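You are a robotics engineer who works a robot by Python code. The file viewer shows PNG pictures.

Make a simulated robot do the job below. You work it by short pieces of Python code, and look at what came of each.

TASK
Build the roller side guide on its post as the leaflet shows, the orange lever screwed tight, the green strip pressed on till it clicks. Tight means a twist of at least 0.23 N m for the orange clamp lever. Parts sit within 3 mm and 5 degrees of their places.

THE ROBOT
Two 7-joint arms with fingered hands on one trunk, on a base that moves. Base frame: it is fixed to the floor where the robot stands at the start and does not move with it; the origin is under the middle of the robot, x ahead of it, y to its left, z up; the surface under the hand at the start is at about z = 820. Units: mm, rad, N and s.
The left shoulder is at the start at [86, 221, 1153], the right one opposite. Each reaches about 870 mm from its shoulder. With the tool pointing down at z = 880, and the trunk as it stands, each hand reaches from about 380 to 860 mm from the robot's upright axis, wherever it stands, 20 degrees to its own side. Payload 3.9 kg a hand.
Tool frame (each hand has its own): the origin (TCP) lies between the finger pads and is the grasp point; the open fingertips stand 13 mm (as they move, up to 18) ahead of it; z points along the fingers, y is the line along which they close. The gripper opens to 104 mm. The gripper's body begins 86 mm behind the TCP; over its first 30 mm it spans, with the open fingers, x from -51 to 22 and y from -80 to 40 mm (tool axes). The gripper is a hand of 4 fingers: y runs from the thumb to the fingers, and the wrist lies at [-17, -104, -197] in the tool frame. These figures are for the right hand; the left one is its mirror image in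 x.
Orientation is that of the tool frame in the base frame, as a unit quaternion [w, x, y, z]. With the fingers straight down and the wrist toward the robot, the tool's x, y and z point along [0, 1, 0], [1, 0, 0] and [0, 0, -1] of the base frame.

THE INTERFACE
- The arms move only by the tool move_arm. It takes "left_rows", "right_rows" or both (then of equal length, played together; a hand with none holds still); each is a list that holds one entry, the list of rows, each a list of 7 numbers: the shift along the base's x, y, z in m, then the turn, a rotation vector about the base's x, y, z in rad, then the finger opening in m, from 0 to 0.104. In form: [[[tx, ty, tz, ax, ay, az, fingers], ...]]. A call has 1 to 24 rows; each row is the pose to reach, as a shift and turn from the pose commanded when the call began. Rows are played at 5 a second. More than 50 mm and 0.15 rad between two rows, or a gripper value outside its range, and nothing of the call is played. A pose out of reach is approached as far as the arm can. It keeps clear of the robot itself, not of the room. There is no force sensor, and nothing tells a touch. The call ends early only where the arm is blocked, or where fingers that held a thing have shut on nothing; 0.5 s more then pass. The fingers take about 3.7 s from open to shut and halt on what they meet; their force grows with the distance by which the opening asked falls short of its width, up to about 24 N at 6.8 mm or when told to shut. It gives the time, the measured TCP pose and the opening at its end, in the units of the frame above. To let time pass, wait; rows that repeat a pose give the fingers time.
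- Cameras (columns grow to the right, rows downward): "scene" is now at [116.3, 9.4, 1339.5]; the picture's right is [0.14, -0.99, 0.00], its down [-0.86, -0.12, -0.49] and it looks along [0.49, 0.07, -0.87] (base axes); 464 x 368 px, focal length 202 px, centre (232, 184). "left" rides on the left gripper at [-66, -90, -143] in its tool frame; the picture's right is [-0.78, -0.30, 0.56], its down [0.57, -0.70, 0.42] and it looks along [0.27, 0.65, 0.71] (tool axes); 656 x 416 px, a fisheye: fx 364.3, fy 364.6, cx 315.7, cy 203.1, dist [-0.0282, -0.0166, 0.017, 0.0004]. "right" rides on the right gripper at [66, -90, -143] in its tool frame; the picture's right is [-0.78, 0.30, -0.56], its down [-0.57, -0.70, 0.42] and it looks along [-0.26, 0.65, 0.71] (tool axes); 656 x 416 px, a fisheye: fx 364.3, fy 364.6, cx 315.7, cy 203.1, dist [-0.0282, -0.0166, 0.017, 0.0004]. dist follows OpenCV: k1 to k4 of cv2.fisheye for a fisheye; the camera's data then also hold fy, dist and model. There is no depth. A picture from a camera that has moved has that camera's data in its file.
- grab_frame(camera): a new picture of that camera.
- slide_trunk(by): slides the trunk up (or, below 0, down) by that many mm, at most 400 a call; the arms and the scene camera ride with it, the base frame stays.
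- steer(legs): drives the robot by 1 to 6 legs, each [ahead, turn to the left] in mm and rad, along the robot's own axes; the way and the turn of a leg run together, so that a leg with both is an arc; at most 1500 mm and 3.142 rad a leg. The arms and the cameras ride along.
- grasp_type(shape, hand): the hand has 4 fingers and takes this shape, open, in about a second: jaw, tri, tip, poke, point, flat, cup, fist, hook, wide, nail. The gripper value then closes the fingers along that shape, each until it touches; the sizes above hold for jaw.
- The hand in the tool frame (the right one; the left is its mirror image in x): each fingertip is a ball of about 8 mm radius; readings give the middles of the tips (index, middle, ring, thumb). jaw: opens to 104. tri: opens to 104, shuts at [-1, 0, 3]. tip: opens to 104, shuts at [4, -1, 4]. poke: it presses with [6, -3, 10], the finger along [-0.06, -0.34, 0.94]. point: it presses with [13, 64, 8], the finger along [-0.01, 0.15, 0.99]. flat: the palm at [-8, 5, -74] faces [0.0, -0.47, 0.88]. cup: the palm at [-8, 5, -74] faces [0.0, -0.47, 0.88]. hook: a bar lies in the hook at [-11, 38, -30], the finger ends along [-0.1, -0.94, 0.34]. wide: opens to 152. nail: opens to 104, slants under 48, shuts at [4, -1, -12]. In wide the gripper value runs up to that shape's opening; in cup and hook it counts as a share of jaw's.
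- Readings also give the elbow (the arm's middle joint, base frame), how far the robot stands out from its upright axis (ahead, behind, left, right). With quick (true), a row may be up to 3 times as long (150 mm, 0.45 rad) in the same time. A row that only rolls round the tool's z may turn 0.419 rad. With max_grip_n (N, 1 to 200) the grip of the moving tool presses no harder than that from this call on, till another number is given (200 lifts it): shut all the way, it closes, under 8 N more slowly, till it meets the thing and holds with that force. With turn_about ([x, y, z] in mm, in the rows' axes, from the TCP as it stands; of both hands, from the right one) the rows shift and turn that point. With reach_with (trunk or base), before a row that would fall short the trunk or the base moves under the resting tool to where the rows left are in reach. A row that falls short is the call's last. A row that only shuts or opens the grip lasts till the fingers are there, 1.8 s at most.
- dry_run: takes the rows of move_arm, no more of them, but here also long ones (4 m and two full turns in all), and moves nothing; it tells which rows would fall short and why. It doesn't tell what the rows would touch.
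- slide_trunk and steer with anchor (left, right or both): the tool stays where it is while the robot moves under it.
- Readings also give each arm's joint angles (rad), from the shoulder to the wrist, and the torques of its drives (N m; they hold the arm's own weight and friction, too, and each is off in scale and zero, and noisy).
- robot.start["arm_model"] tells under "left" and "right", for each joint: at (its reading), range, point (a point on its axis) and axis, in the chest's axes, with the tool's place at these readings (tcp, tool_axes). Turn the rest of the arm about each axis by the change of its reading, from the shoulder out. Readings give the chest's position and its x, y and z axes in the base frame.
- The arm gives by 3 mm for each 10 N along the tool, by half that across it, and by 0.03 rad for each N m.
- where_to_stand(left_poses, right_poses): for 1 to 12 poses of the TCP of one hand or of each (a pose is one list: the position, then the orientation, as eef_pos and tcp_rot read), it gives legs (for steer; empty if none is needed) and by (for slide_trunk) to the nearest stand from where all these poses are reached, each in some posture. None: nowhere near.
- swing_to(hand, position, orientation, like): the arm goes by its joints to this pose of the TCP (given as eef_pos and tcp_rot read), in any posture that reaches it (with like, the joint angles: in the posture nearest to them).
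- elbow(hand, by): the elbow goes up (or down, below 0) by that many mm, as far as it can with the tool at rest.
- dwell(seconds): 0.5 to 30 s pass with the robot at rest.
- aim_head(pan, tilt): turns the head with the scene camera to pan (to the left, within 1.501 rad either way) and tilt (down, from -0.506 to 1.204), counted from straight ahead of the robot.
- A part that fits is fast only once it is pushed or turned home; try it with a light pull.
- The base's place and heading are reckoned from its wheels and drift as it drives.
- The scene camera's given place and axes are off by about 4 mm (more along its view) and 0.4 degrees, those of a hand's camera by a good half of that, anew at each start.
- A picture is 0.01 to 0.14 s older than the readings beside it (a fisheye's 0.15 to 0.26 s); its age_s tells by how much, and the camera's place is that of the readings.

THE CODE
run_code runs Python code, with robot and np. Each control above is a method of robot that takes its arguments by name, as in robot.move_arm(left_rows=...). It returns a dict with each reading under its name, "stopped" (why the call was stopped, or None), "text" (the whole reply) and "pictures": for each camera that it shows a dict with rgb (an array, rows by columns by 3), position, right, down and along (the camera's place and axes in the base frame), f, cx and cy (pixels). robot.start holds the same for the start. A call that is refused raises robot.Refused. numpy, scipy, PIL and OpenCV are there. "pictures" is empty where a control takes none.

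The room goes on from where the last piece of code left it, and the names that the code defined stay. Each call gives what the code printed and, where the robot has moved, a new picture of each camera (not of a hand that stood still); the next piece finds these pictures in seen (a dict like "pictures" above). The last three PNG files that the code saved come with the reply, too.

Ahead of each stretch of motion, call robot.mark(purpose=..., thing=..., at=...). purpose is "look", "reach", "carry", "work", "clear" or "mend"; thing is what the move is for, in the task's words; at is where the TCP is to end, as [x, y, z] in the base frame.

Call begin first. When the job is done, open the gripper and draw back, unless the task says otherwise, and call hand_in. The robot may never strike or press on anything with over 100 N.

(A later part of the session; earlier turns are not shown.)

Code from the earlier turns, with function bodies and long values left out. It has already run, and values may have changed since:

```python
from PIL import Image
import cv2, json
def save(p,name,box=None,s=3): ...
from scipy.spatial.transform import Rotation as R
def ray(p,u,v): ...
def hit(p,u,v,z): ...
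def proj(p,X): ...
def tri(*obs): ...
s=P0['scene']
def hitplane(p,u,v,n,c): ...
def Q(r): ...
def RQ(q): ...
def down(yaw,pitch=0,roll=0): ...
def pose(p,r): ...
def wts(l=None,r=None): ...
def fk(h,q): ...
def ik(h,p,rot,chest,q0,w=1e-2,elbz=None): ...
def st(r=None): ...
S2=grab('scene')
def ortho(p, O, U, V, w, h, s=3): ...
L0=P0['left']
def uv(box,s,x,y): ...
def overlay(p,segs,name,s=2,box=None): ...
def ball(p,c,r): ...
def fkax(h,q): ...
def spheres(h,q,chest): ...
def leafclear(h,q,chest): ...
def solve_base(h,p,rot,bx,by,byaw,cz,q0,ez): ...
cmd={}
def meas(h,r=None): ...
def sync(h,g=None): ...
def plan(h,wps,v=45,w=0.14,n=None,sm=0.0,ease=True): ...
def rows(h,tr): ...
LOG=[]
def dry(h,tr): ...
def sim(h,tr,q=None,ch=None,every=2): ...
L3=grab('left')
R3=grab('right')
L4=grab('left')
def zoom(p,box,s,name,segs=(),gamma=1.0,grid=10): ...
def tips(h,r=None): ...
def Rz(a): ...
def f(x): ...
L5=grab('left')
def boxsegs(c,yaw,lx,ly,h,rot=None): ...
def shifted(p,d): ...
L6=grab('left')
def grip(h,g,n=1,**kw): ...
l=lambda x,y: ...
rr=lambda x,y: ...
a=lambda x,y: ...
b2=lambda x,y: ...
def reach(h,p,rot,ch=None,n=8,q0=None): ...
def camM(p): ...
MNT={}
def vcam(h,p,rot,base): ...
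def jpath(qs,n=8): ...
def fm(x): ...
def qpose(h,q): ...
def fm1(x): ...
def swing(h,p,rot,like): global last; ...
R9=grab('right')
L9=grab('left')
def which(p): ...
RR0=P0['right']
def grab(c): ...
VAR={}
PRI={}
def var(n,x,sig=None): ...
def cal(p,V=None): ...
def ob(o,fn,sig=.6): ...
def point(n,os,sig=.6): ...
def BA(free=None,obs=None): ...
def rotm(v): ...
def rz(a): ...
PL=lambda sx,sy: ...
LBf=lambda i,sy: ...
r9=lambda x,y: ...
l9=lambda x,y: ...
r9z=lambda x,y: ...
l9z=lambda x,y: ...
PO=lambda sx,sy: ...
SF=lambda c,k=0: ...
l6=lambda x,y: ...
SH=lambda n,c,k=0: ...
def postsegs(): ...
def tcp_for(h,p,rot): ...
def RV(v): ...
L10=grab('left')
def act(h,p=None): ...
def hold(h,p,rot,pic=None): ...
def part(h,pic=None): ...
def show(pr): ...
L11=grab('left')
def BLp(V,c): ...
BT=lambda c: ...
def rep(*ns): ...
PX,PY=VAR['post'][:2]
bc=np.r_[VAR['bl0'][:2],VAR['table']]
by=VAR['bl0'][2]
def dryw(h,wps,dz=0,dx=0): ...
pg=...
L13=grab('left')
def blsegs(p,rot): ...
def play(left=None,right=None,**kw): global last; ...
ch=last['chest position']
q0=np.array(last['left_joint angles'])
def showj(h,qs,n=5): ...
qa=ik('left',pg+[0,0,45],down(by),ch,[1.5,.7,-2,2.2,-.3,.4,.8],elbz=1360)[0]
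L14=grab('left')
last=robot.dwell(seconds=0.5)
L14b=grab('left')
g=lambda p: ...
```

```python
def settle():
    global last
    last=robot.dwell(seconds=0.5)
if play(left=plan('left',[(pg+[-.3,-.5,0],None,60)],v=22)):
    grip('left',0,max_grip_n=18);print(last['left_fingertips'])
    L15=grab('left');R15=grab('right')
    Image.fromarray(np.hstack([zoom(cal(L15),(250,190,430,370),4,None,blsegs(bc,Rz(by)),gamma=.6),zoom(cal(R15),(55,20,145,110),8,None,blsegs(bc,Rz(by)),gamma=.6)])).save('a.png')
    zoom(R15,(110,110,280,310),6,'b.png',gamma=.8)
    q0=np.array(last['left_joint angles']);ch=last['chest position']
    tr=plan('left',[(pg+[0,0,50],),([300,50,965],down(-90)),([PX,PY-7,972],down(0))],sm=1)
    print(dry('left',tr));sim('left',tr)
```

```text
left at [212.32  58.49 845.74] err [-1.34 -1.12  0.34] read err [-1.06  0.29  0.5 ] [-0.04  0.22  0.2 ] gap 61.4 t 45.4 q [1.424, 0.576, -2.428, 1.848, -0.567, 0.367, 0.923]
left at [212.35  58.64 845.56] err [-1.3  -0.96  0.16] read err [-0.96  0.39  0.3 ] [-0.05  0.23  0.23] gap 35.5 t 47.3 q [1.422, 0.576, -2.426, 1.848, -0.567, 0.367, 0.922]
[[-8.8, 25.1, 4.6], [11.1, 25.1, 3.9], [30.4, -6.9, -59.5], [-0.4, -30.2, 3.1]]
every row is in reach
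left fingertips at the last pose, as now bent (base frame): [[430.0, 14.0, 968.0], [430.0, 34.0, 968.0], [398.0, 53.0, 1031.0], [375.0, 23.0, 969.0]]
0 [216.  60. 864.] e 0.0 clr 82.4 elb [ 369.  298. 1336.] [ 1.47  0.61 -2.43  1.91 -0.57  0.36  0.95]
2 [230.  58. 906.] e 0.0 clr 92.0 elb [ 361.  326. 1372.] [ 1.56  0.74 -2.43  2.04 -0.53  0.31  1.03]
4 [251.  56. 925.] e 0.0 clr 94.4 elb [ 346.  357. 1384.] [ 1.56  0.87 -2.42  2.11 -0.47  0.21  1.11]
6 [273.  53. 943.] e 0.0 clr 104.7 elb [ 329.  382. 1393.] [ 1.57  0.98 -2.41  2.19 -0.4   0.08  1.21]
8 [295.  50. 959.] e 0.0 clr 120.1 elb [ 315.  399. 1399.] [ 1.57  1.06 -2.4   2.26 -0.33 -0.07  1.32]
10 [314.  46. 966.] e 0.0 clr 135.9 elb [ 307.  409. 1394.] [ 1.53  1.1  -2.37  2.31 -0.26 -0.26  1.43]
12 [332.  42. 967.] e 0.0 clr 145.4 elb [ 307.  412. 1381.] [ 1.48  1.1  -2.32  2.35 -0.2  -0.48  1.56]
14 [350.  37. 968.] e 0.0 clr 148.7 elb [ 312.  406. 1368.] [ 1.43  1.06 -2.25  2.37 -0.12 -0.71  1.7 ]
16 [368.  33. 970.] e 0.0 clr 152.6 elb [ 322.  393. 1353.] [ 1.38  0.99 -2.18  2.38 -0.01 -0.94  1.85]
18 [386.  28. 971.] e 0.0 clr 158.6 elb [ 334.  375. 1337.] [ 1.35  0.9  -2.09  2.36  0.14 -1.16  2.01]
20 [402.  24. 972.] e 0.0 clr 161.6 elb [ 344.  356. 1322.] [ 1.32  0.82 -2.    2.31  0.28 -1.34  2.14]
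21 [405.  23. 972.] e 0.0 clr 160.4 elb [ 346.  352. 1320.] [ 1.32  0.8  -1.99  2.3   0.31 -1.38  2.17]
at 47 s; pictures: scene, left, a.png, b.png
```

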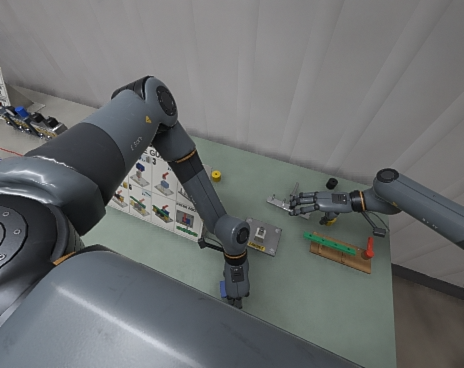

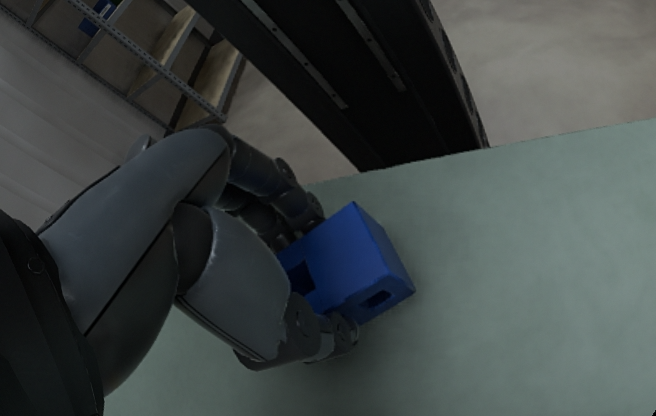

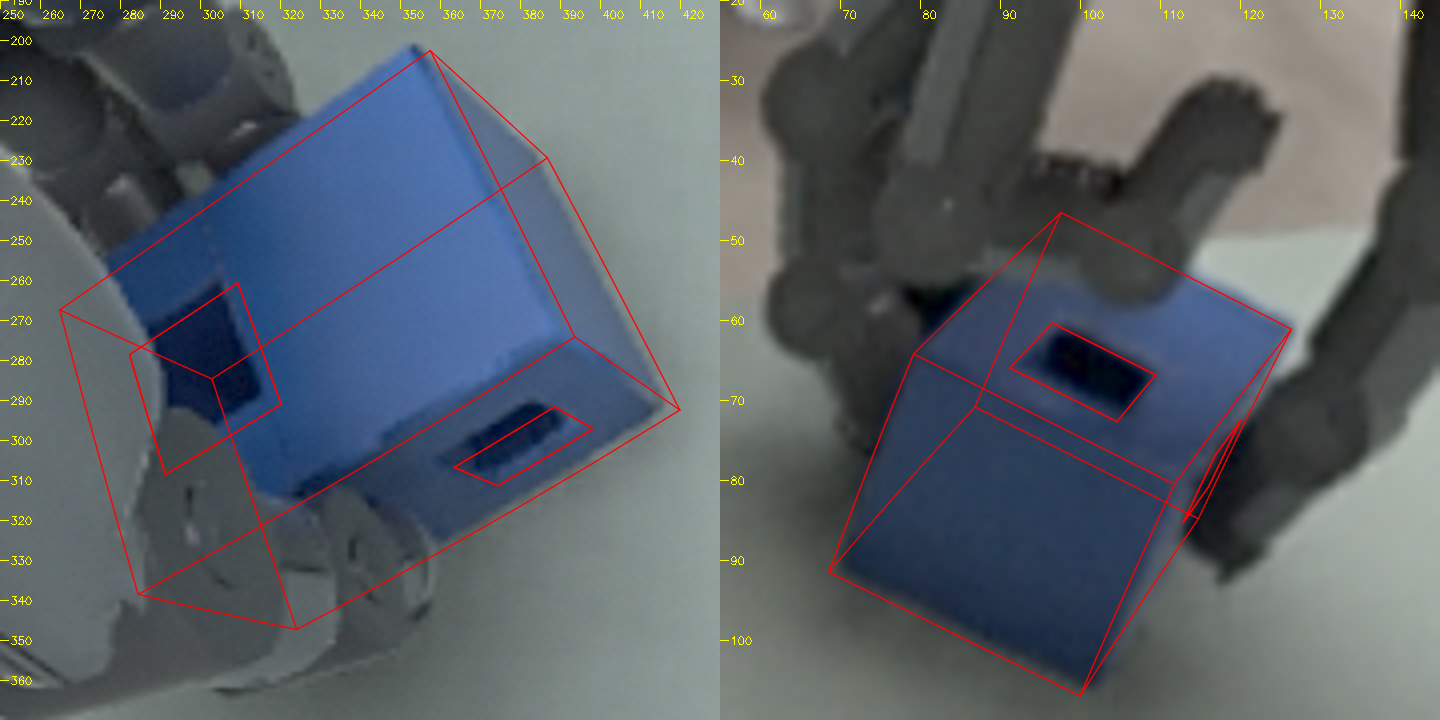

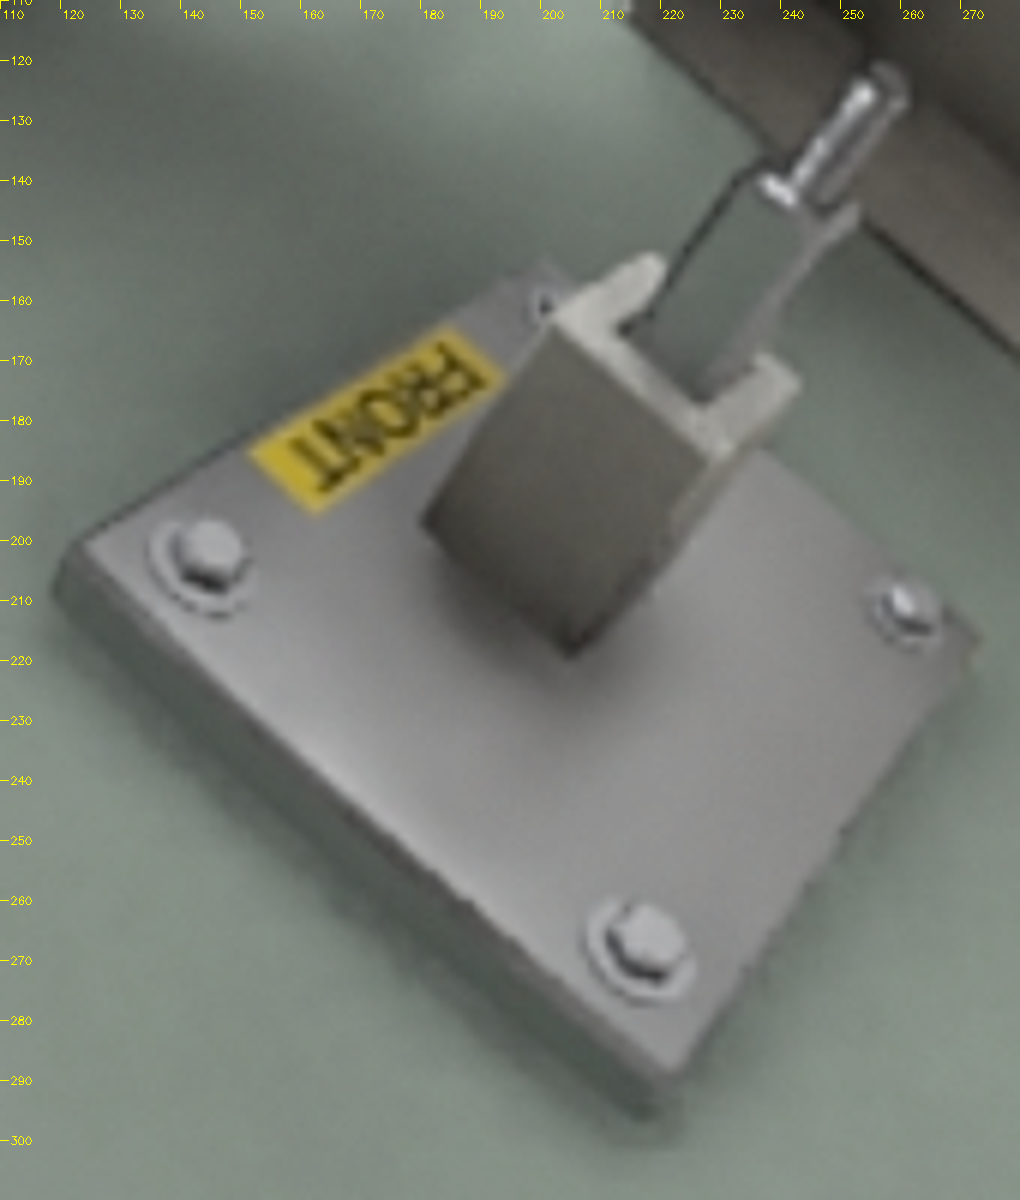

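```python
def grab(c):
    p=dict(robot.grab_frame(camera=c)['pictures'][c]);p['cam']=c
    if c!='scene':
        rc=R.from_matrix(camM(p))*MNT[c][1].inv();pc=p['position']-rc.apply(MNT[c][0]);pm,rm=meas(c)
        pf=fk(c,last[c+'_joint angles'])[0]+[.3,0,last['chest position'][2]]
        E=[pc,pm]
        for e in (pf,cmd[c][0]):
            if np.linalg.norm(e-(pc+pm)/2)<2.6: E.append(e)
        t=np.mean(E,0);r_=R.concatenate([rc,rm]).mean()
        p=vcam(c,t,r_,p);p['tcp']=(t,r_);p['est']=np.array([pc,pm,pf,cmd[c][0]]);p['tips']=np.array(last[c+'_fingertips'])
    return p
def act(h,p=None):
    p=p or grab(h)
    if 'tcp' in p: return p['tcp']
    r_=R.from_matrix(camM(p))*MNT[h][1].inv();return p['position']-r_.apply(MNT[h][0]),r_
L15=grab('left');R15=grab('right');print(L15['est'],R15['est'])
hold('left',bc,Rz(by),L15)
robot.mark(purpose='carry',thing='blue clamp block',at=[405,23,904])
tr=plan('left',[(pg+[0,0,50],),([300,50,965],down(-90)),tcp_for('left',[PX,PY,944],Rz(.2))],sm=1)
print(dry('left',tr)[:60])
ok=play(left=tr);settle()
L16=grab('left');R16=grab('right');pp=part('left',L16);print(show(pp),L16['est'])
sl=boxsegs([PX,PY,VAR['plate'][2]],.2,31.3,31.3,44.6)
zoom(cal(L16),(250,180,480,380),5,'a.png',blsegs(*pp)+sl,gamma=.6);zoom(cal(R16),(170,40,340,230),6,'b.png',blsegs(*pp)+sl,gamma=.6)
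```

```text
[[212.35  58.64 845.56]
 [212.7   60.   845.7 ]
 [212.87  59.21 845.68]
 [213.66  59.61 845.4 ]] [[493.66 -96.5  938.96]
 [492.1  -94.9  938.  ]
 [491.84 -94.86 937.68]
 [492.   -95.   938.  ]]
every row is in reach
left fingertips at the last pose, as n
left at [405.9   23.11 970.56] err [-0.57 -0.36 -0.62] read err [-0.07  0.43 -0.99] [-0.01 -0.01  0.03] gap 35.1 t 52.0 q [1.312, 0.799, -1.983, 2.297, 0.312, -1.381, 2.173]
(array([404.64,  30.12, 943.36]), array([ 0.07, -0.07,  0.1 ])) [[404.55  22.1  969.26]
 [406.1   24.1  969.9 ]
 [406.5   23.17 971.79]
 [406.47  23.47 971.19]]
at 53 s; pictures: scene, left, a.png, b.png
```

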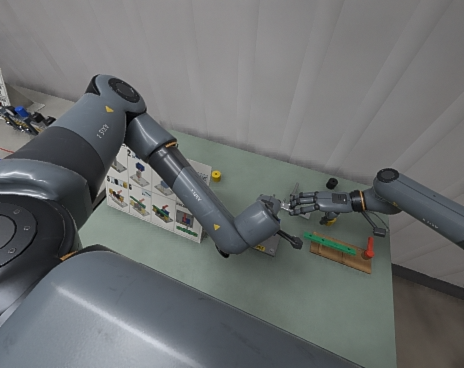

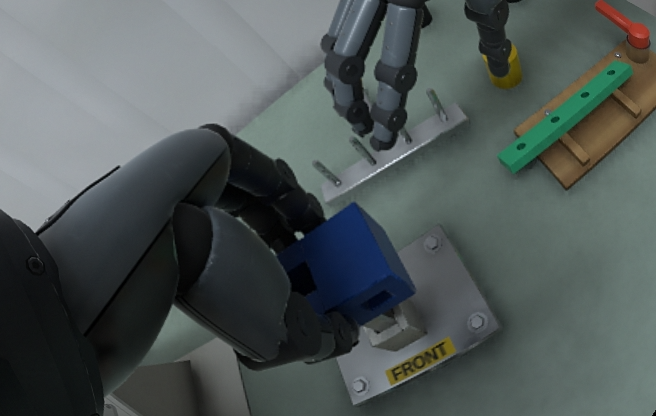

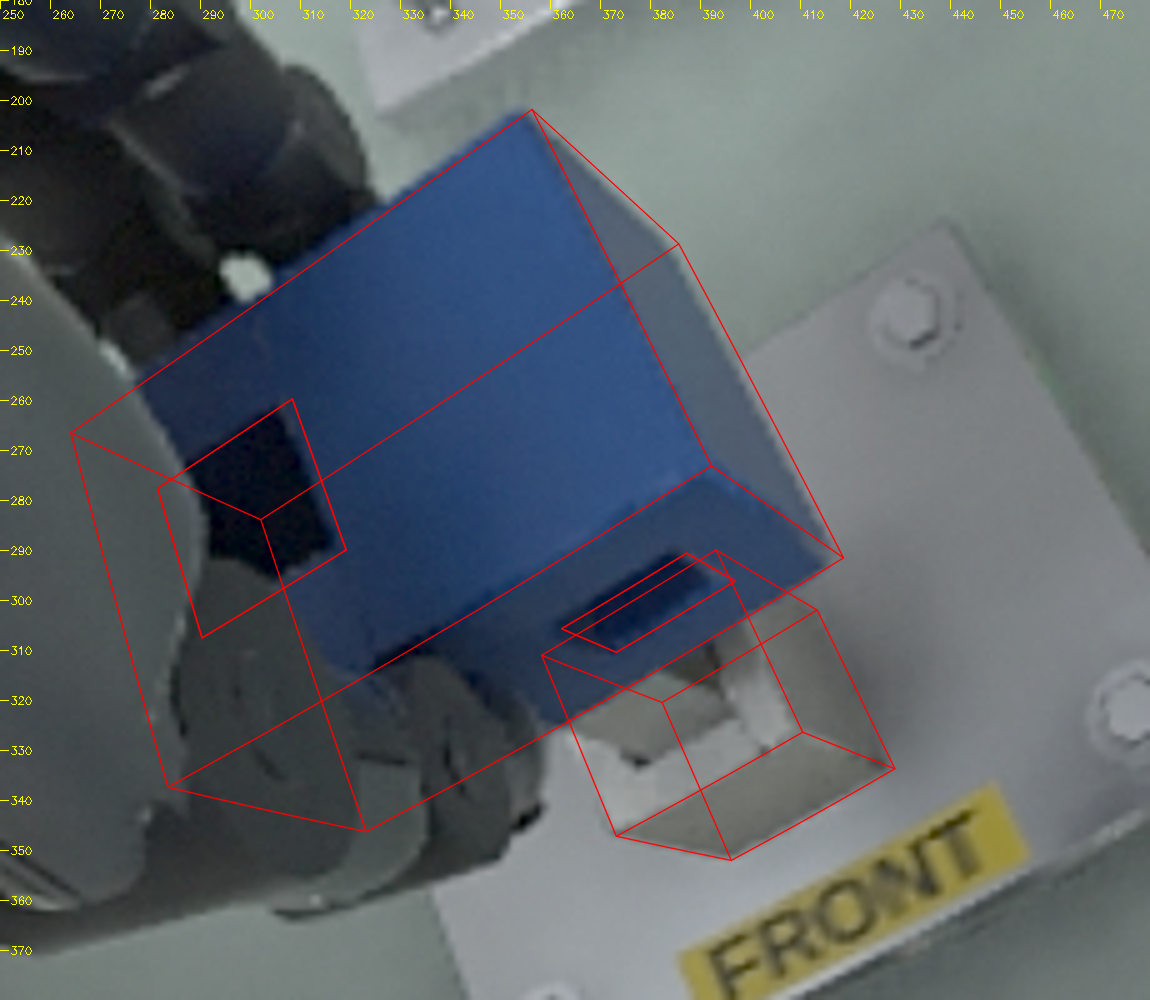

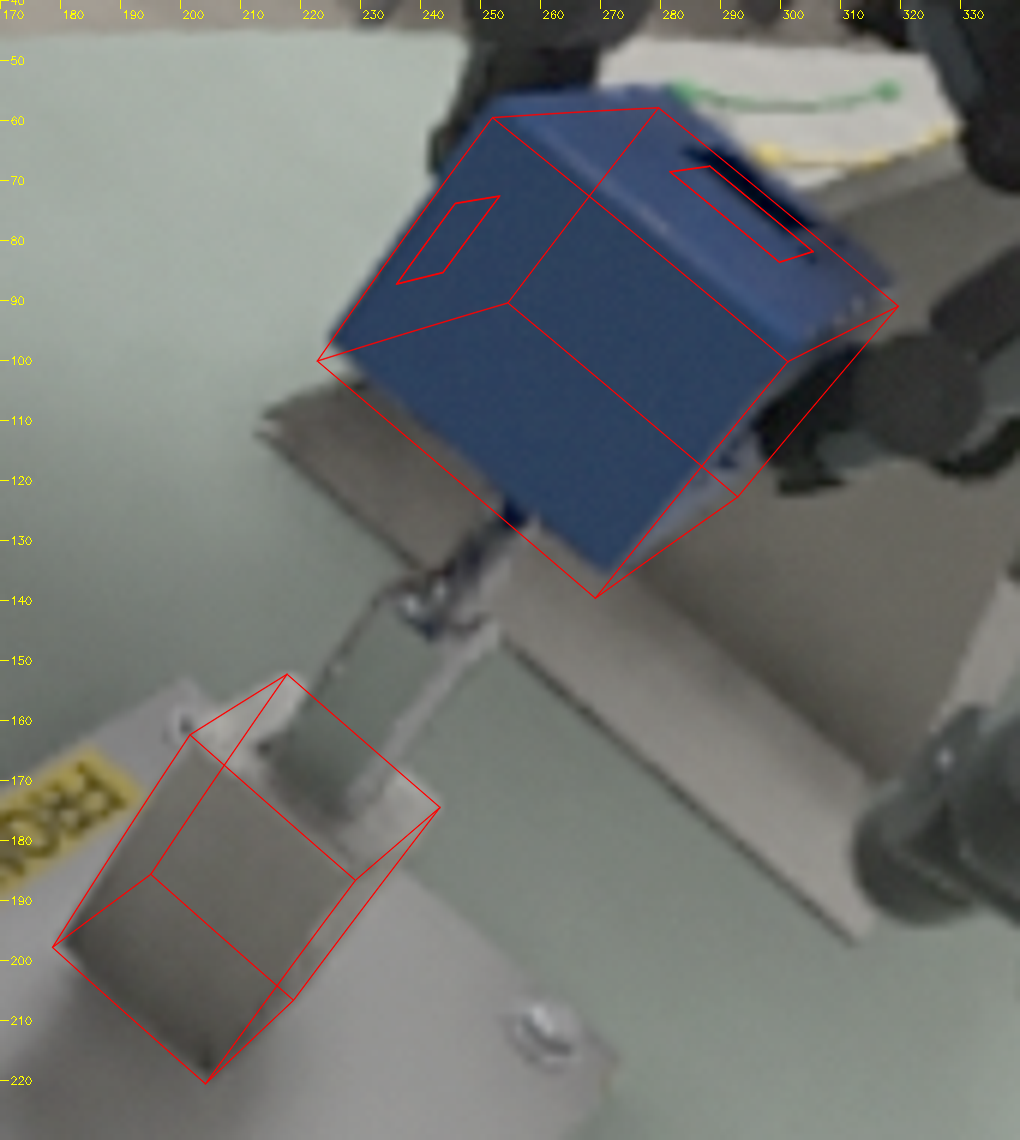

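```python
def picsig(p,sg): n='pic%d'%id(p);PRI[n]=(np.zeros(3),np.ones(3)*sg)
for p in (L0,L3,RR0,R3,L9,s,S2): picsig(p,.8)
for p in (L4,L5,L6,R9,L10,L11): picsig(p,1.8)
r15=lambda x,y:(R16,*uv((110,110),6,x,y));l16=lambda x,y:(L16,*uv((250,180),5,x,y));r16=lambda x,y:(R16,*uv((170,40),6,x,y))
for o,c in [(r15(246,453),(0,-1)),(r15(316,516),(1,-1)),(r15(450,324),(0,1)),(l16(995,782),(1,-1)),(l16(1031,857),(0,-1)),(l16(677,956),(1,1))]: ob(o,LBf(*c),.5)
for o,c in [(r15(80,541),(-1,-1)),(r15(674,1081),(1,-1)),(r15(984,638),(1,1)),(r15(545,257),(-1,1)),(l16(944,220),(1,-1))]: ob(o,PL(*c))
ob(r15(884,84),lambda V:np.r_[V['post'][:2],V['post'][3]])
var('sl1',[0,0,0],[.5,.5,1.5])
S1F=lambda c:(lambda V:np.r_[V['post'][:2]+V['sl1'][:2],V['plate'][2]]+rz(V['sl1'][2])@[c[0]*V['sld'][0]/2,c[1]*V['sld'][0]/2,c[2]*V['sld'][1]])
for o,c in [(r15(419,523),(-1,-1,0)),(r15(571,661),(1,-1,0)),(r15(553,313),(-1,-1,1)),(r15(722,456),(1,-1,1)),(r15(804,381),(1,1,1)),(r15(652,249),(-1,1,1)),(l16(617,836),(-1,1,1)),(l16(731,860),(-1,1,0)),(l16(893,770),(-1,-1,0)),(l16(803,733),(-1,-1,1))]: ob(o,S1F(c))
for u,c in [((599,318),(1,1,1)),((1051,137),(1,-1,1)),((1153,471),(-1,-1,1)),((662,643),(-1,1,1)),((767,691),(-1,1,0)),((813,339),('h',1,-1)),((845,476),('h',-1,-1)),((707,523),('h',-1,1))]: ob((L13,*uv((280,170),6,*u)),BT(c))
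picsig(L13,1)
for u,c in [((631,260),(1,1,1)),((955,47),(1,-1,1)),((1081,287),(-1,-1,1)),((1152,339),(-1,-1,0)),((1038,124),(1,-1,0))]: ob((L14b,*uv((300,220),4,u[0]-600,u[1])),BT(c))
picsig(L14b,.8)
var('bh',[405,30,944,0,0,0]);BH=lambda n,c:(lambda V:V[n][:3]+rotm(V[n][3:])@BLp(V,c))
for o,c in [(l16(519,108),(1,-1,1)),(l16(667,243),(1,-1,0)),(l16(834,562),(-1,-1,0)),(l16(703,470),(-1,-1,1)),(l16(280,404),('h',1,-1)),(l16(333,552),('h',-1,-1)),
            (r16(326,341),(-1,-1,0)),(r16(603,577),(1,-1,0)),(r16(497,97),(-1,-1,1)),(r16(795,341),(1,-1,1)),(r16(668,83),(-1,1,1)),(r16(901,282),(1,1,1))]: ob(o,BH('bh',c))
sd=BA();rep();PX,PY=VAR['post'][:2]
print([VAR['pic%d'%id(p)] for p in (L16,R16,L9,R9)])
```

```text
rms [('l', 0.7), ('r', 0.7), ('s', 0.6), ('s', 0.5), ('r', 1.0), ('l', 0.9), ('l', 0.8), ('l', 0.7), ('l', 0.9), ('l', 1.1), ('r', 0.2), ('l', 0.4), ('l', 0.6), ('r', 0.6), ('l', 0.5), ('l', 0.4), ('l', 0.4)]
scene [ 2.52  1.22  2.12 -0.13  0.02 -0.14] [2.   2.06 2.21 0.2  0.19 0.17]
left [ 0.76 -2.01 -2.06 -0.13 -0.02 -0.01] [0.78 0.72 1.03 0.1  0.09 0.08]
right [-1.46  0.02  0.9  -0.23  0.05 -0.14] [0.94 1.08 1.16 0.12 0.11 0.09]
table [818.86] [1.12]
plate [415.41  30.81 832.2    0.14 106.97 136.88] [0.38 0.37 1.09 0.13 0.4  0.51]
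label [-51.01 -37.11  30.07] [0.24 0.23 0.14]
post [404.83  30.75  15.93 928.52] [0.44 0.52 0.48 1.14]
sl0 [630.38 524.8   61.02] [0.93 1.   0.3 ]
sld [31.17 44.7  17.52] [0.18 0.3  0.25]
yel1 [598.98 289.48 855.02] [2.07 1.78 4.98]
yel2 [ 570.01 -193.88  856.55] [1.81 1.49 4.28]
blk1 [ 747.99 -184.9   856.32] [2.33 1.63 3.37]
blk2 [ 679.79 -310.84  855.72] [3.13 2.85 5.42]
sh [404.62  34.95 949.02   1.75  -1.79  -1.82] [0.49 0.54 1.14 0.46 0.43 0.62]
bl0 [ 217.74   54.8  -150.38] [0.55 0.45 0.19]
bld [ 21.43  17.66 -43.69  35.12  17.84] [0.11 0.2  0.25 0.29 0.19]
rodh [-28.    16.15  14.05  12.08] [0.3  0.88 0.49 1.25]
sl1 [-0.25 -0.24  0.71] [0.3  0.39 0.54]
bh [402.9   30.39 945.93   0.68  -0.23   0.47] [0.49 0.48 1.13 0.32 0.33 0.29]
[array([ 0.12, -0.15,  0.19]), array([-0.12, -0.01, -0.09]), array([ 0.53,  0.39, -0.4 ]), array([ 0.02,  1.33, -0.27])]
at 53 s; pictures: none, as the robot has not moved
```

```python
hold('left',VAR['bh'][:3],RV(VAR['bh'][3:]),L16)
play(left=plan('left',[tcp_for('left',[PX,PY,934],Rz(.2)),tcp_for('left',[PX,PY,897],Rz(.2))],v=11));settle()
L17=grab('left');R17=grab('right');pp=part('left',L17);print(show(pp),L17['est'],last['left_fingertips'])
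sl=boxsegs([PX,PY,VAR['plate'][2]],.2,31.2,31.2,44.7)
Image.fromarray(np.hstack([zoom(cal(L17),(260,190,440,370),4,None,blsegs(*pp)+sl,gamma=.6),zoom(cal(R17),(160,70,310,250),4,None,blsegs(*pp)+sl,gamma=.6)])).save('a.png')
```

```text
left at [408.26  24.   921.7 ] err [0.37 0.15 0.02] read err [ 1.   -0.05  0.32] [0.06 0.07 0.15] gap 34.8 t 54.2 q [1.236, 0.742, -2.035, 2.169, 0.218, -1.316, 2.21]
(array([405.02,  30.94, 896.46]), array([0.05, 0.11, 0.35])) [[407.86  23.54 919.96]
 [408.4   24.7  921.  ]
 [408.48  24.   921.87]
 [407.9   23.85 921.68]] [[-9.9, 23.2, 3.8], [11.5, 24.0, 3.4], [30.7, -4.1, -64.6], [0.1, -30.3, 3.4]]
at 55 s; pictures: scene, left, a.png
```

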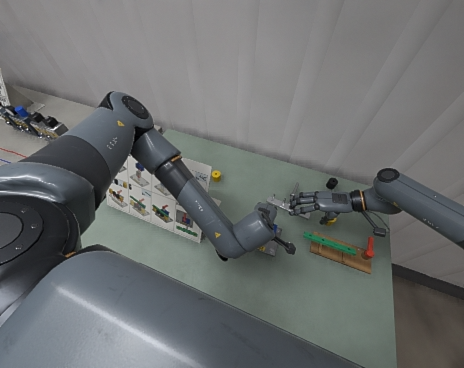

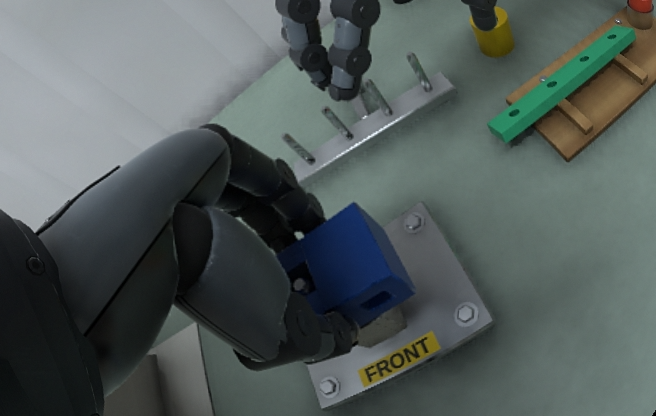

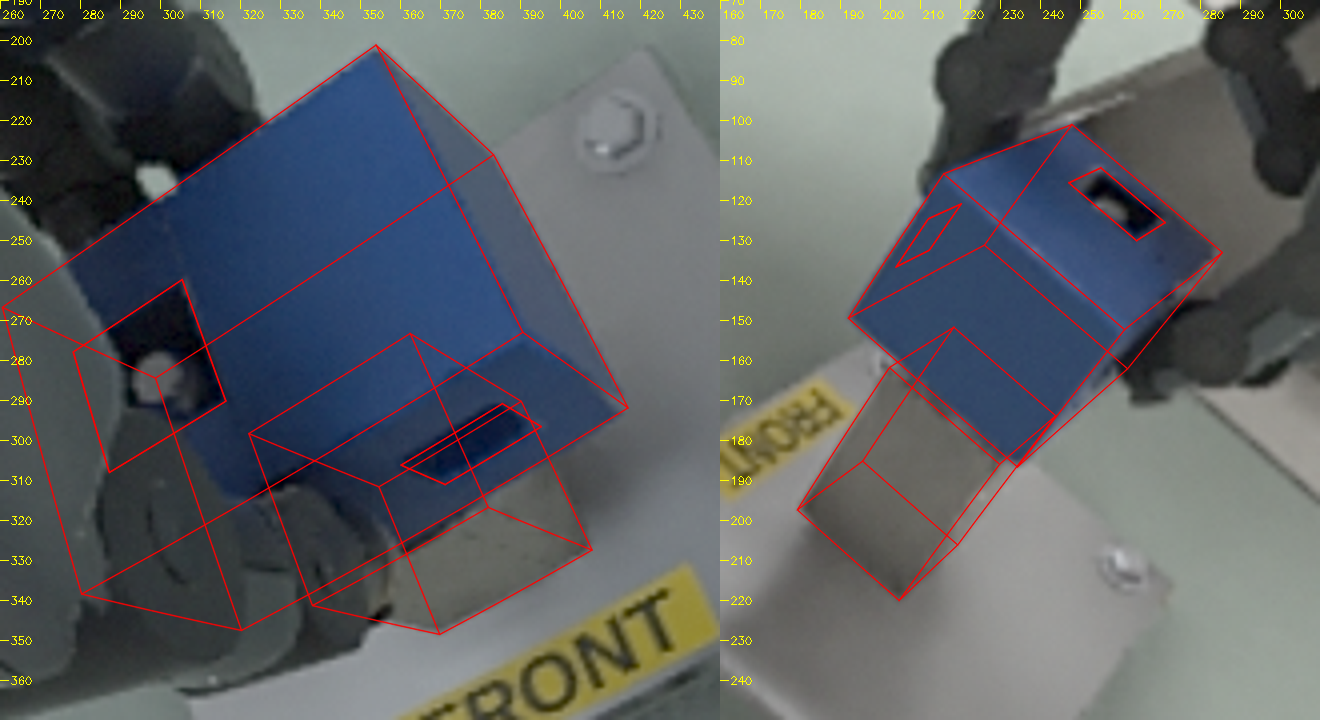

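```python
play(left=plan('left',[tcp_for('left',[PX,PY,876.4],Rz(.1))],v=11))
robot.mark(purpose='clear',thing='blue clamp block',at=[380,110,970])
grip('left',64)
L18=grab('left');R18=grab('right');BP=(np.array([PX,PY,876.9]),Rz(.1))
Image.fromarray(np.hstack([zoom(cal(L18),(260,190,440,370),4,None,blsegs(*BP),gamma=.6),zoom(cal(R18),(160,70,310,250),4,None,blsegs(*BP),gamma=.6)])).save('a.png')
Image.fromarray(np.vstack([np.hstack([zoom(L16,(576,0,656,80),8,None,gamma=.7),zoom(L11,(135,25,215,105),8,None,gamma=.7)]),np.hstack([zoom(L9,(195,60,275,130),8,None,gamma=.7),zoom(S2,(392,205,432,240),16,None,gamma=.7)])])).save('b.png')
```

```text
left at [408.77  23.61 901.85] err [ 0.89 -0.24  0.78] read err [ 1.32 -0.05  1.82] [0.09 0.01 0.37] gap 34.8 t 55.7 q [1.196, 0.712, -2.044, 2.107, 0.187, -1.295, 2.217]
left at [407.92  23.31 901.2 ] err [ 0.04 -0.54  0.12] read err [ 0.02 -0.35  0.92] [0.05 0.08 0.36] gap 64.6 t 57.2 q [1.194, 0.71, -2.044, 2.105, 0.187, -1.293, 2.218]
at 57 s; pictures: scene, left, a.png, b.png
```

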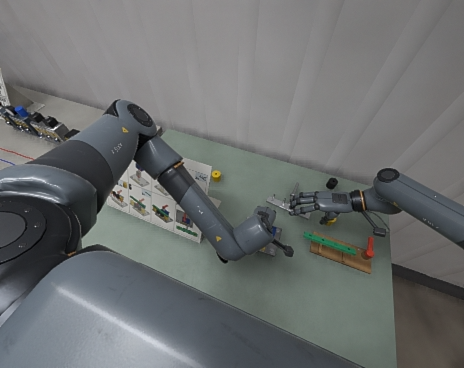

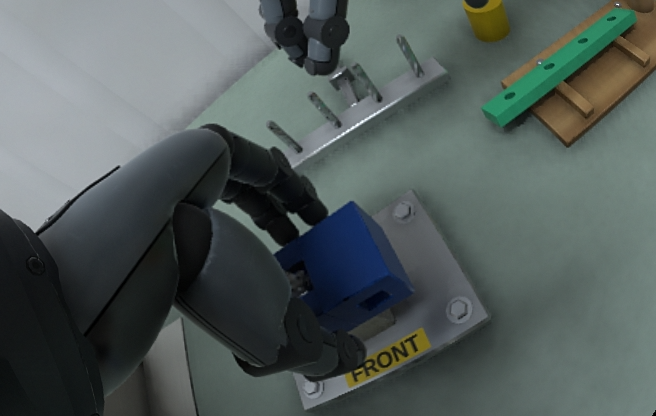

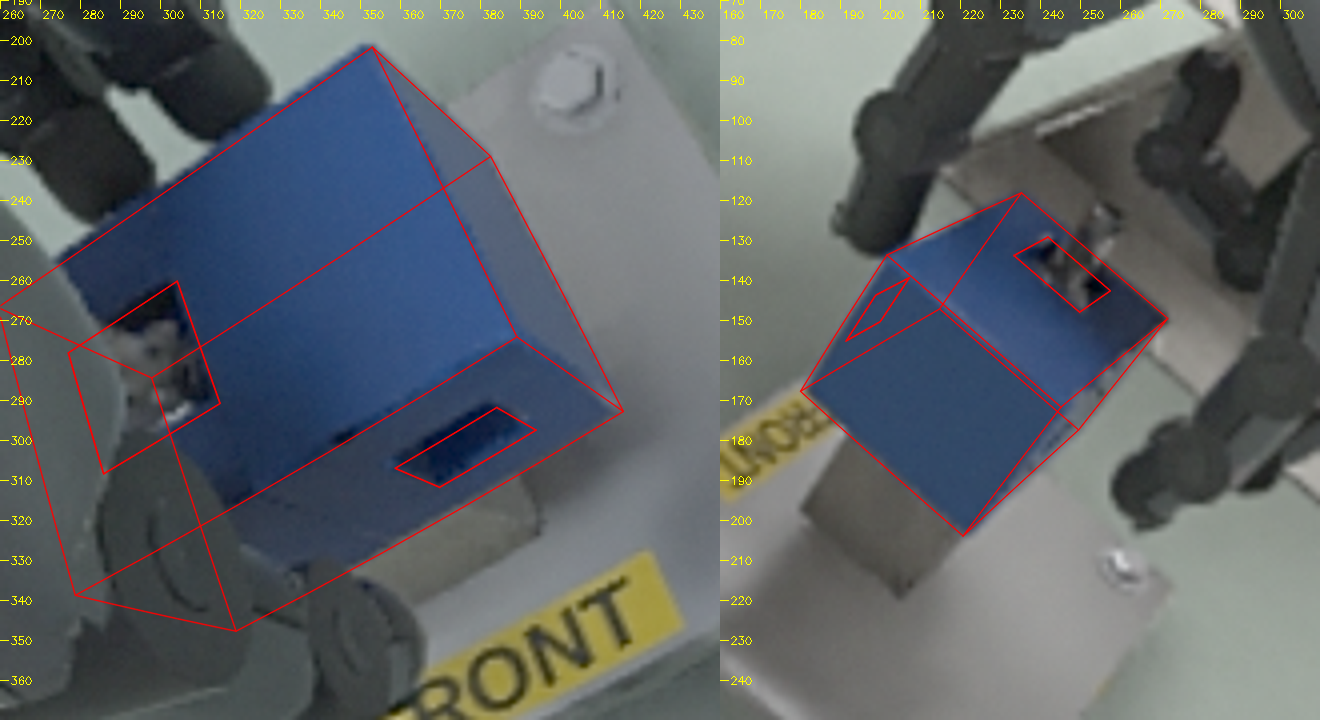

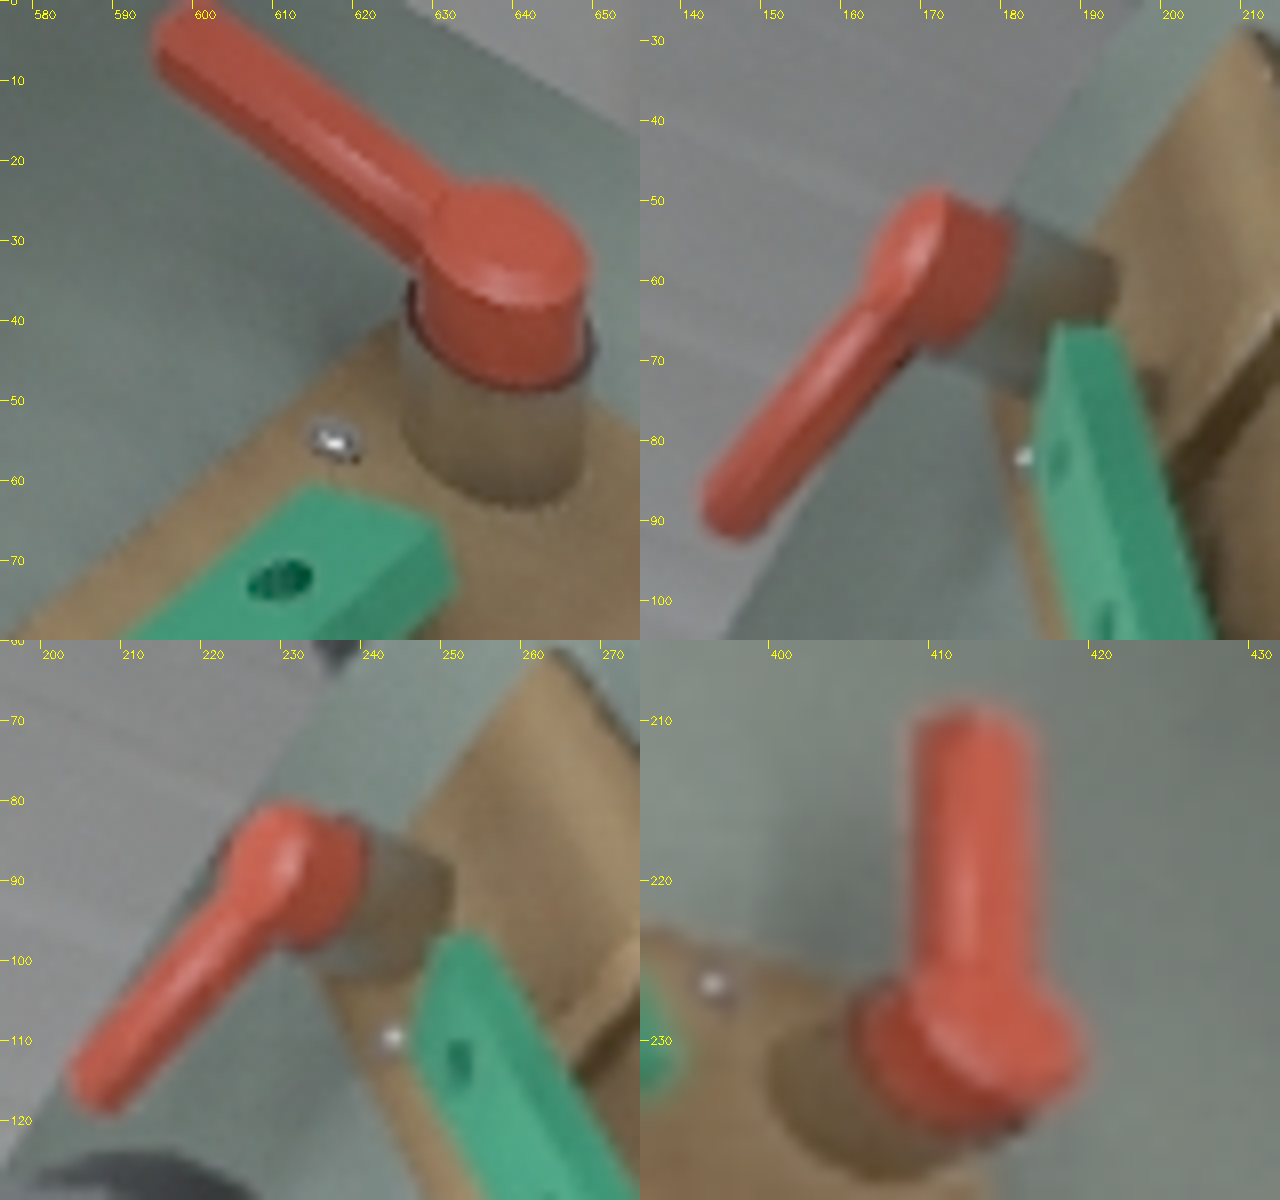

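```python
def ctri(*os): return tri(*[(cal(o[0]),o[1],o[2]) for o in os])
hub,e=ctri((L16,639.2,30.4),(L11,168.1,56.3),(L9,228.1,88.1),(S2,414.7,230.2));print(hub,e)
tip,e=ctri((L16,599,4.4),(L11,146.3,89),(L9,207.5,115.6),(S2,412.7,210.9));print(tip,e)
def circ(c,r,rot=None,n=32):
    t=np.linspace(0,2*np.pi,n+1);P=np.c_[r*np.cos(t),r*np.sin(t),0*t];return np.array(c)+(rot.apply(P) if rot is not None else P)
sg=[circ(hub,13),circ(hub-[0,0,20],13),circ(hub-[0,0,20],14.5),circ(hub-[0,0,44],14.5),np.array([hub,tip])]
Image.fromarray(np.hstack([zoom(cal(L16),(576,0,656,80),8,None,sg,gamma=.7),zoom(cal(L11),(135,25,215,105),8,None,sg,gamma=.7)])).save('b.png')
for dz in (0,70,140):
  for y0 in (180,150,120):
    W=[(hub+[0,0,80],down(90)),(hub+[0,0,-8],down(90)),(hub+[0,0,100],down(90)),([PX,-150,1000],down(y0))]
    print(dz,y0,dryw('right',W,dz))
for cz in (1345,1415,1480):
    q=np.array([1.2,.6,-1.8,1.5,2.5,-.9,-2.]);print(cz)
    for y in range(180,-200,-30):
        q,e,pts=ik('right',[PX,PY,950],down(y),[0,0,cz],q,w=.05);print('  ',y,q,round(e),pts[3].round())
```

```text
[ 480.59 -330.7   860.39] [1.0, 0.6, 0.9, 1.3]
[ 535.25 -329.5   863.71] [0.7, 0.4, 1.0, 0.5]
0 180 every row is in reach
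0 150 every row is in reach
0 120 every row is in reach
70 180 every row is in reach
70 150 every row is in reach
70 120 every row is in reach
140 180 every row is in reach
140 150 every row is in reach
140 120 every row is in reach
1345
   180 [ 1.56  0.36 -1.8   1.46  2.31 -1.26 -2.04] 0 [ 380. -208. 1350.]
   150 [ 1.57  0.51 -1.85  1.6   2.42 -0.93 -1.72] 0 [ 379. -250. 1367.]
   120 [ 1.69  0.6  -2.01  1.79  2.55 -0.49 -1.4 ] 0 [ 374. -267. 1405.]
   90 [ 1.88  0.53 -2.21  1.94  2.84  0.   -1.16] 0 [ 368. -236. 1451.]
   60 [ 2.22  0.06 -2.47  2.08  2.84  0.59 -0.23] 0 [ 321.  -87. 1492.]
   30 [ 2.52 -0.38 -2.55  2.07  2.84  0.6   0.73] 36 [ 226.   22. 1476.]
   0 [ 2.63 -0.38 -2.48  2.01  2.84  0.2   1.27] 66 [ 205.   27. 1490.]
   -30 [ 2.58 -0.38 -2.35  2.01  1.68 -0.48  2.98] 11 [ 211.   27. 1483.]
   -60 [ 2.38 -0.29 -2.28  1.83  2.09 -0.8   2.98] 0 [ 254.    4. 1471.]
   -90 [ 2.3  -0.33 -2.32  1.56  2.57 -1.    2.98] 0 [ 264.    6. 1447.]
   -120 [ 2.11 -0.26 -2.4   1.31  2.84 -1.21  2.98] 32 [ 300.  -21. 1422.]
   -150 [ 1.86 -0.02 -2.34  1.16  2.84 -1.33  2.98] 100 [ 352.  -93. 1391.]
   -180 [ 1.68  0.35 -2.2   1.33  2.84 -1.14  2.98] 166 [ 380. -204. 1378.]
1415
   180 [ 1.43  0.23 -1.86  1.27  2.26 -1.23 -2.12] 0 [ 372. -186. 1371.]
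   150 [ 1.44  0.39 -1.89  1.43  2.38 -0.91 -1.8 ] 0 [ 377. -230. 1386.]
   120 [ 1.53  0.49 -2.03  1.62  2.53 -0.46 -1.48] 0 [ 379. -251. 1419.]
   90 [ 1.68  0.45 -2.21  1.77  2.84  0.02 -1.27] 0 [ 380. -230. 1456.]
   60 [ 2.01 -0.06 -2.54  1.91  2.84  0.64 -0.26] 0 [ 339.  -76. 1494.]
   30 [ 1.94  0.05 -2.55  1.91  2.84  0.65  0.05] 58 [ 355. -107. 1489.]
   0 [ 2.39 -0.38 -2.55  1.87  2.84  0.16  1.18] 89 [ 247.   15. 1525.]
   -30 [ 1.74  0.06 -2.3   1.89  1.01 -1.18  2.98] 0 [ 365. -121. 1437.]
   -60 [ 1.24  0.21 -1.87  1.7   0.99 -1.71  2.98] 0 [ 356. -196. 1314.]
   -90 [ 0.82  0.12 -1.42  1.42  0.76 -1.99  2.98] 23 [ 291. -200. 1218.]
   -120 [ 0.2  -0.38 -0.66  1.15 -0.4  -1.99  2.81] 43 [ 138.  -96. 1162.]
   -150 [ 0.14 -0.38 -0.48  1.3  -0.27 -1.99  2.98] 77 [ 129. -101. 1158.]
   -180 [ 0.09 -0.38 -0.26  1.44 -0.11 -1.99  2.98] 139 [ 120. -107. 1153.]
1480
   180 [ 1.28  0.09 -1.89  1.    2.21 -1.24 -2.23] 0 [ 351. -160. 1383.]
   150 [ 1.29  0.26 -1.91  1.2   2.34 -0.92 -1.89] 0 [ 364. -208. 1398.]
   120 [ 1.37  0.39 -2.02  1.42  2.5  -0.48 -1.57] 0 [ 372. -237. 1426.]
   90 [ 1.48  0.38 -2.19  1.58  2.83 -0.01 -1.37] 0 [ 378. -228. 1457.]
   60 [ 1.75 -0.03 -2.55  1.71  2.84  0.59 -0.44] 1 [ 358. -105. 1493.]
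   30 [ 1.66  0.07 -2.55  1.72  2.84  0.71 -0.15] 56 [ 369. -138. 1476.]
   0 [ 0.05  0.24 -0.8   1.74  2.84  1.18 -2.21] 0 [ 106. -272. 1196.]
   -30 [ 0.01  0.02 -0.77  1.64  2.54  1.46 -1.82] 0 [  96. -208. 1191.]
   -60 [ 0.05 -0.2  -0.66  1.44  2.37  1.7  -1.46] 0 [ 107. -146. 1202.]
   -90 [ 0.18 -0.38 -0.44  1.19  2.33  1.87 -1.06] 0 [ 140. -101. 1225.]
   -120 [ 0.43 -0.38 -0.26  0.92  2.62  1.98 -0.54] 0 [ 196.  -98. 1247.]
   -150 [ 0.54 -0.38 -0.01  0.77  2.78  1.97 -0.1 ] 0 [ 222. -100. 1260.]
   -180 [ 0.61 -0.38  0.31  0.69  2.84  1.89  0.26] 11 [ 237. -106. 1268.]
at 57 s; pictures: scene, b.png
```

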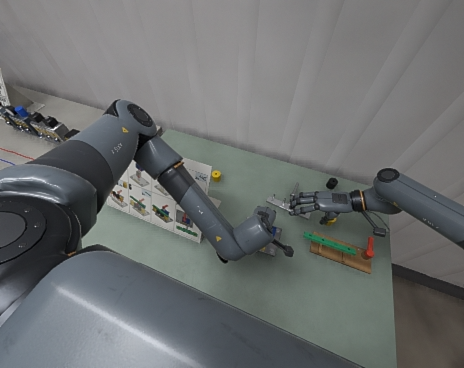

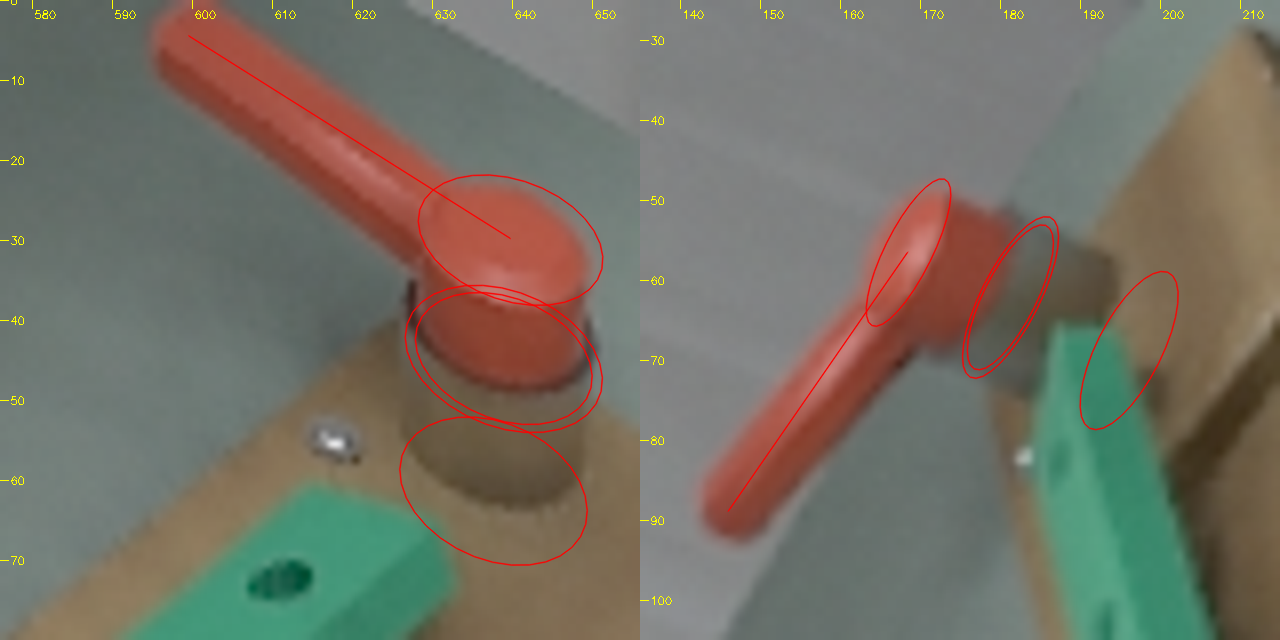

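```python
asm=blsegs(*BP)+sl+[np.array([[PX,PY,912],[PX,PY,975]])]
ims=[]
for p,y,pi in [([315,175,935],-60,-15),([325,185,935],-65,-20)]:
    trL=plan('left',[(cmd['left'][0]+[0,0,52],),([385,95,962],down(-20,-5)),(p,down(y,pi),50)],sm=.8)
    print(dry('left',trL));sim('left',trL,every=3)
    ims.append(overlay(vcam('left',p,down(y,pi),L18),asm,None,1))
Image.fromarray(np.hstack(ims)).save('a.png')
trR=plan('right',[([485,-270,950],down(92,-5),60),(hub+[0,0,50],down(90),50)],sm=.8);print(dry('right',trR))
```

```text
every row is in reach
left fingertips at the last pose, as now bent (base frame): [[326.0, 137.0, 941.0], [344.0, 147.0, 941.0], [330.0, 208.0, 986.0], [296.0, 209.0, 921.0]]
0 [407.  26. 920.] e 0.0 clr 137.9 elb [ 340.  348. 1288.] [ 1.23  0.75 -2.04  2.17  0.2  -1.3   2.2 ]
3 [389.  80. 959.] e 0.0 clr 109.9 elb [ 299.  419. 1340.] [ 1.29  1.08 -2.2   2.36 -0.13 -1.08  2.05]
6 [354. 130. 950.] e 0.0 clr 78.4 elb [ 225.  476. 1362.] [ 1.21  1.4  -2.29  2.29 -0.76 -0.6   2.08]
9 [319. 170. 937.] e 0.0 clr 59.9 elb [ 214.  479. 1394.] [ 1.39  1.47 -2.42  2.11 -1.84 -0.38  2.94]
10 [315. 175. 935.] e 0.2 clr 59.8 elb [ 231.  469. 1403.] [ 1.49  1.41 -2.55  2.09 -1.87 -0.46  2.98]
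left hand would fall short: row 10, 11 (row 10: joint 3, 7 at its end (1 is at the shoulder); short by 11.0 mm and 0.087 rad; another posture of the arm reaches the last pose; with reach_with the robot looks for a place from which the rows are in reach)
left fingertips at the last pose, as now bent (base frame): [[332.0, 146.0, 945.0], [351.0, 155.0, 945.0], [341.0, 221.0, 984.0], [309.0, 219.0, 918.0]]
0 [407.  27. 922.] e 0.0 clr 138.6 elb [ 340.  349. 1289.] [ 1.23  0.75 -2.04  2.17  0.2  -1.3   2.2 ]
3 [386.  87. 959.] e 0.0 clr 104.4 elb [ 292.  427. 1343.] [ 1.29  1.12 -2.22  2.36 -0.19 -1.03  2.04]
6 [357. 137. 949.] e 0.0 clr 67.7 elb [ 211.  483. 1363.] [ 1.17  1.45 -2.23  2.23 -0.98 -0.49  2.23]
9 [329. 180. 937.] e 10.9 clr 46.0 elb [ 237.  466. 1398.] [ 1.47  1.38 -2.55  2.04 -1.9  -0.56  2.98]
10 [325. 185. 935.] e 15.4 clr 45.8 elb [ 236.  467. 1396.] [ 1.46  1.38 -2.55  2.03 -1.95 -0.58  2.98]
every row is in reach
right fingertips at the last pose, as now bent (base frame): [[469.0, -272.0, 907.0], [492.0, -271.0, 906.0], [516.0, -271.0, 910.0], [481.0, -391.0, 909.0]]
at 57 s; pictures: scene, a.png
```

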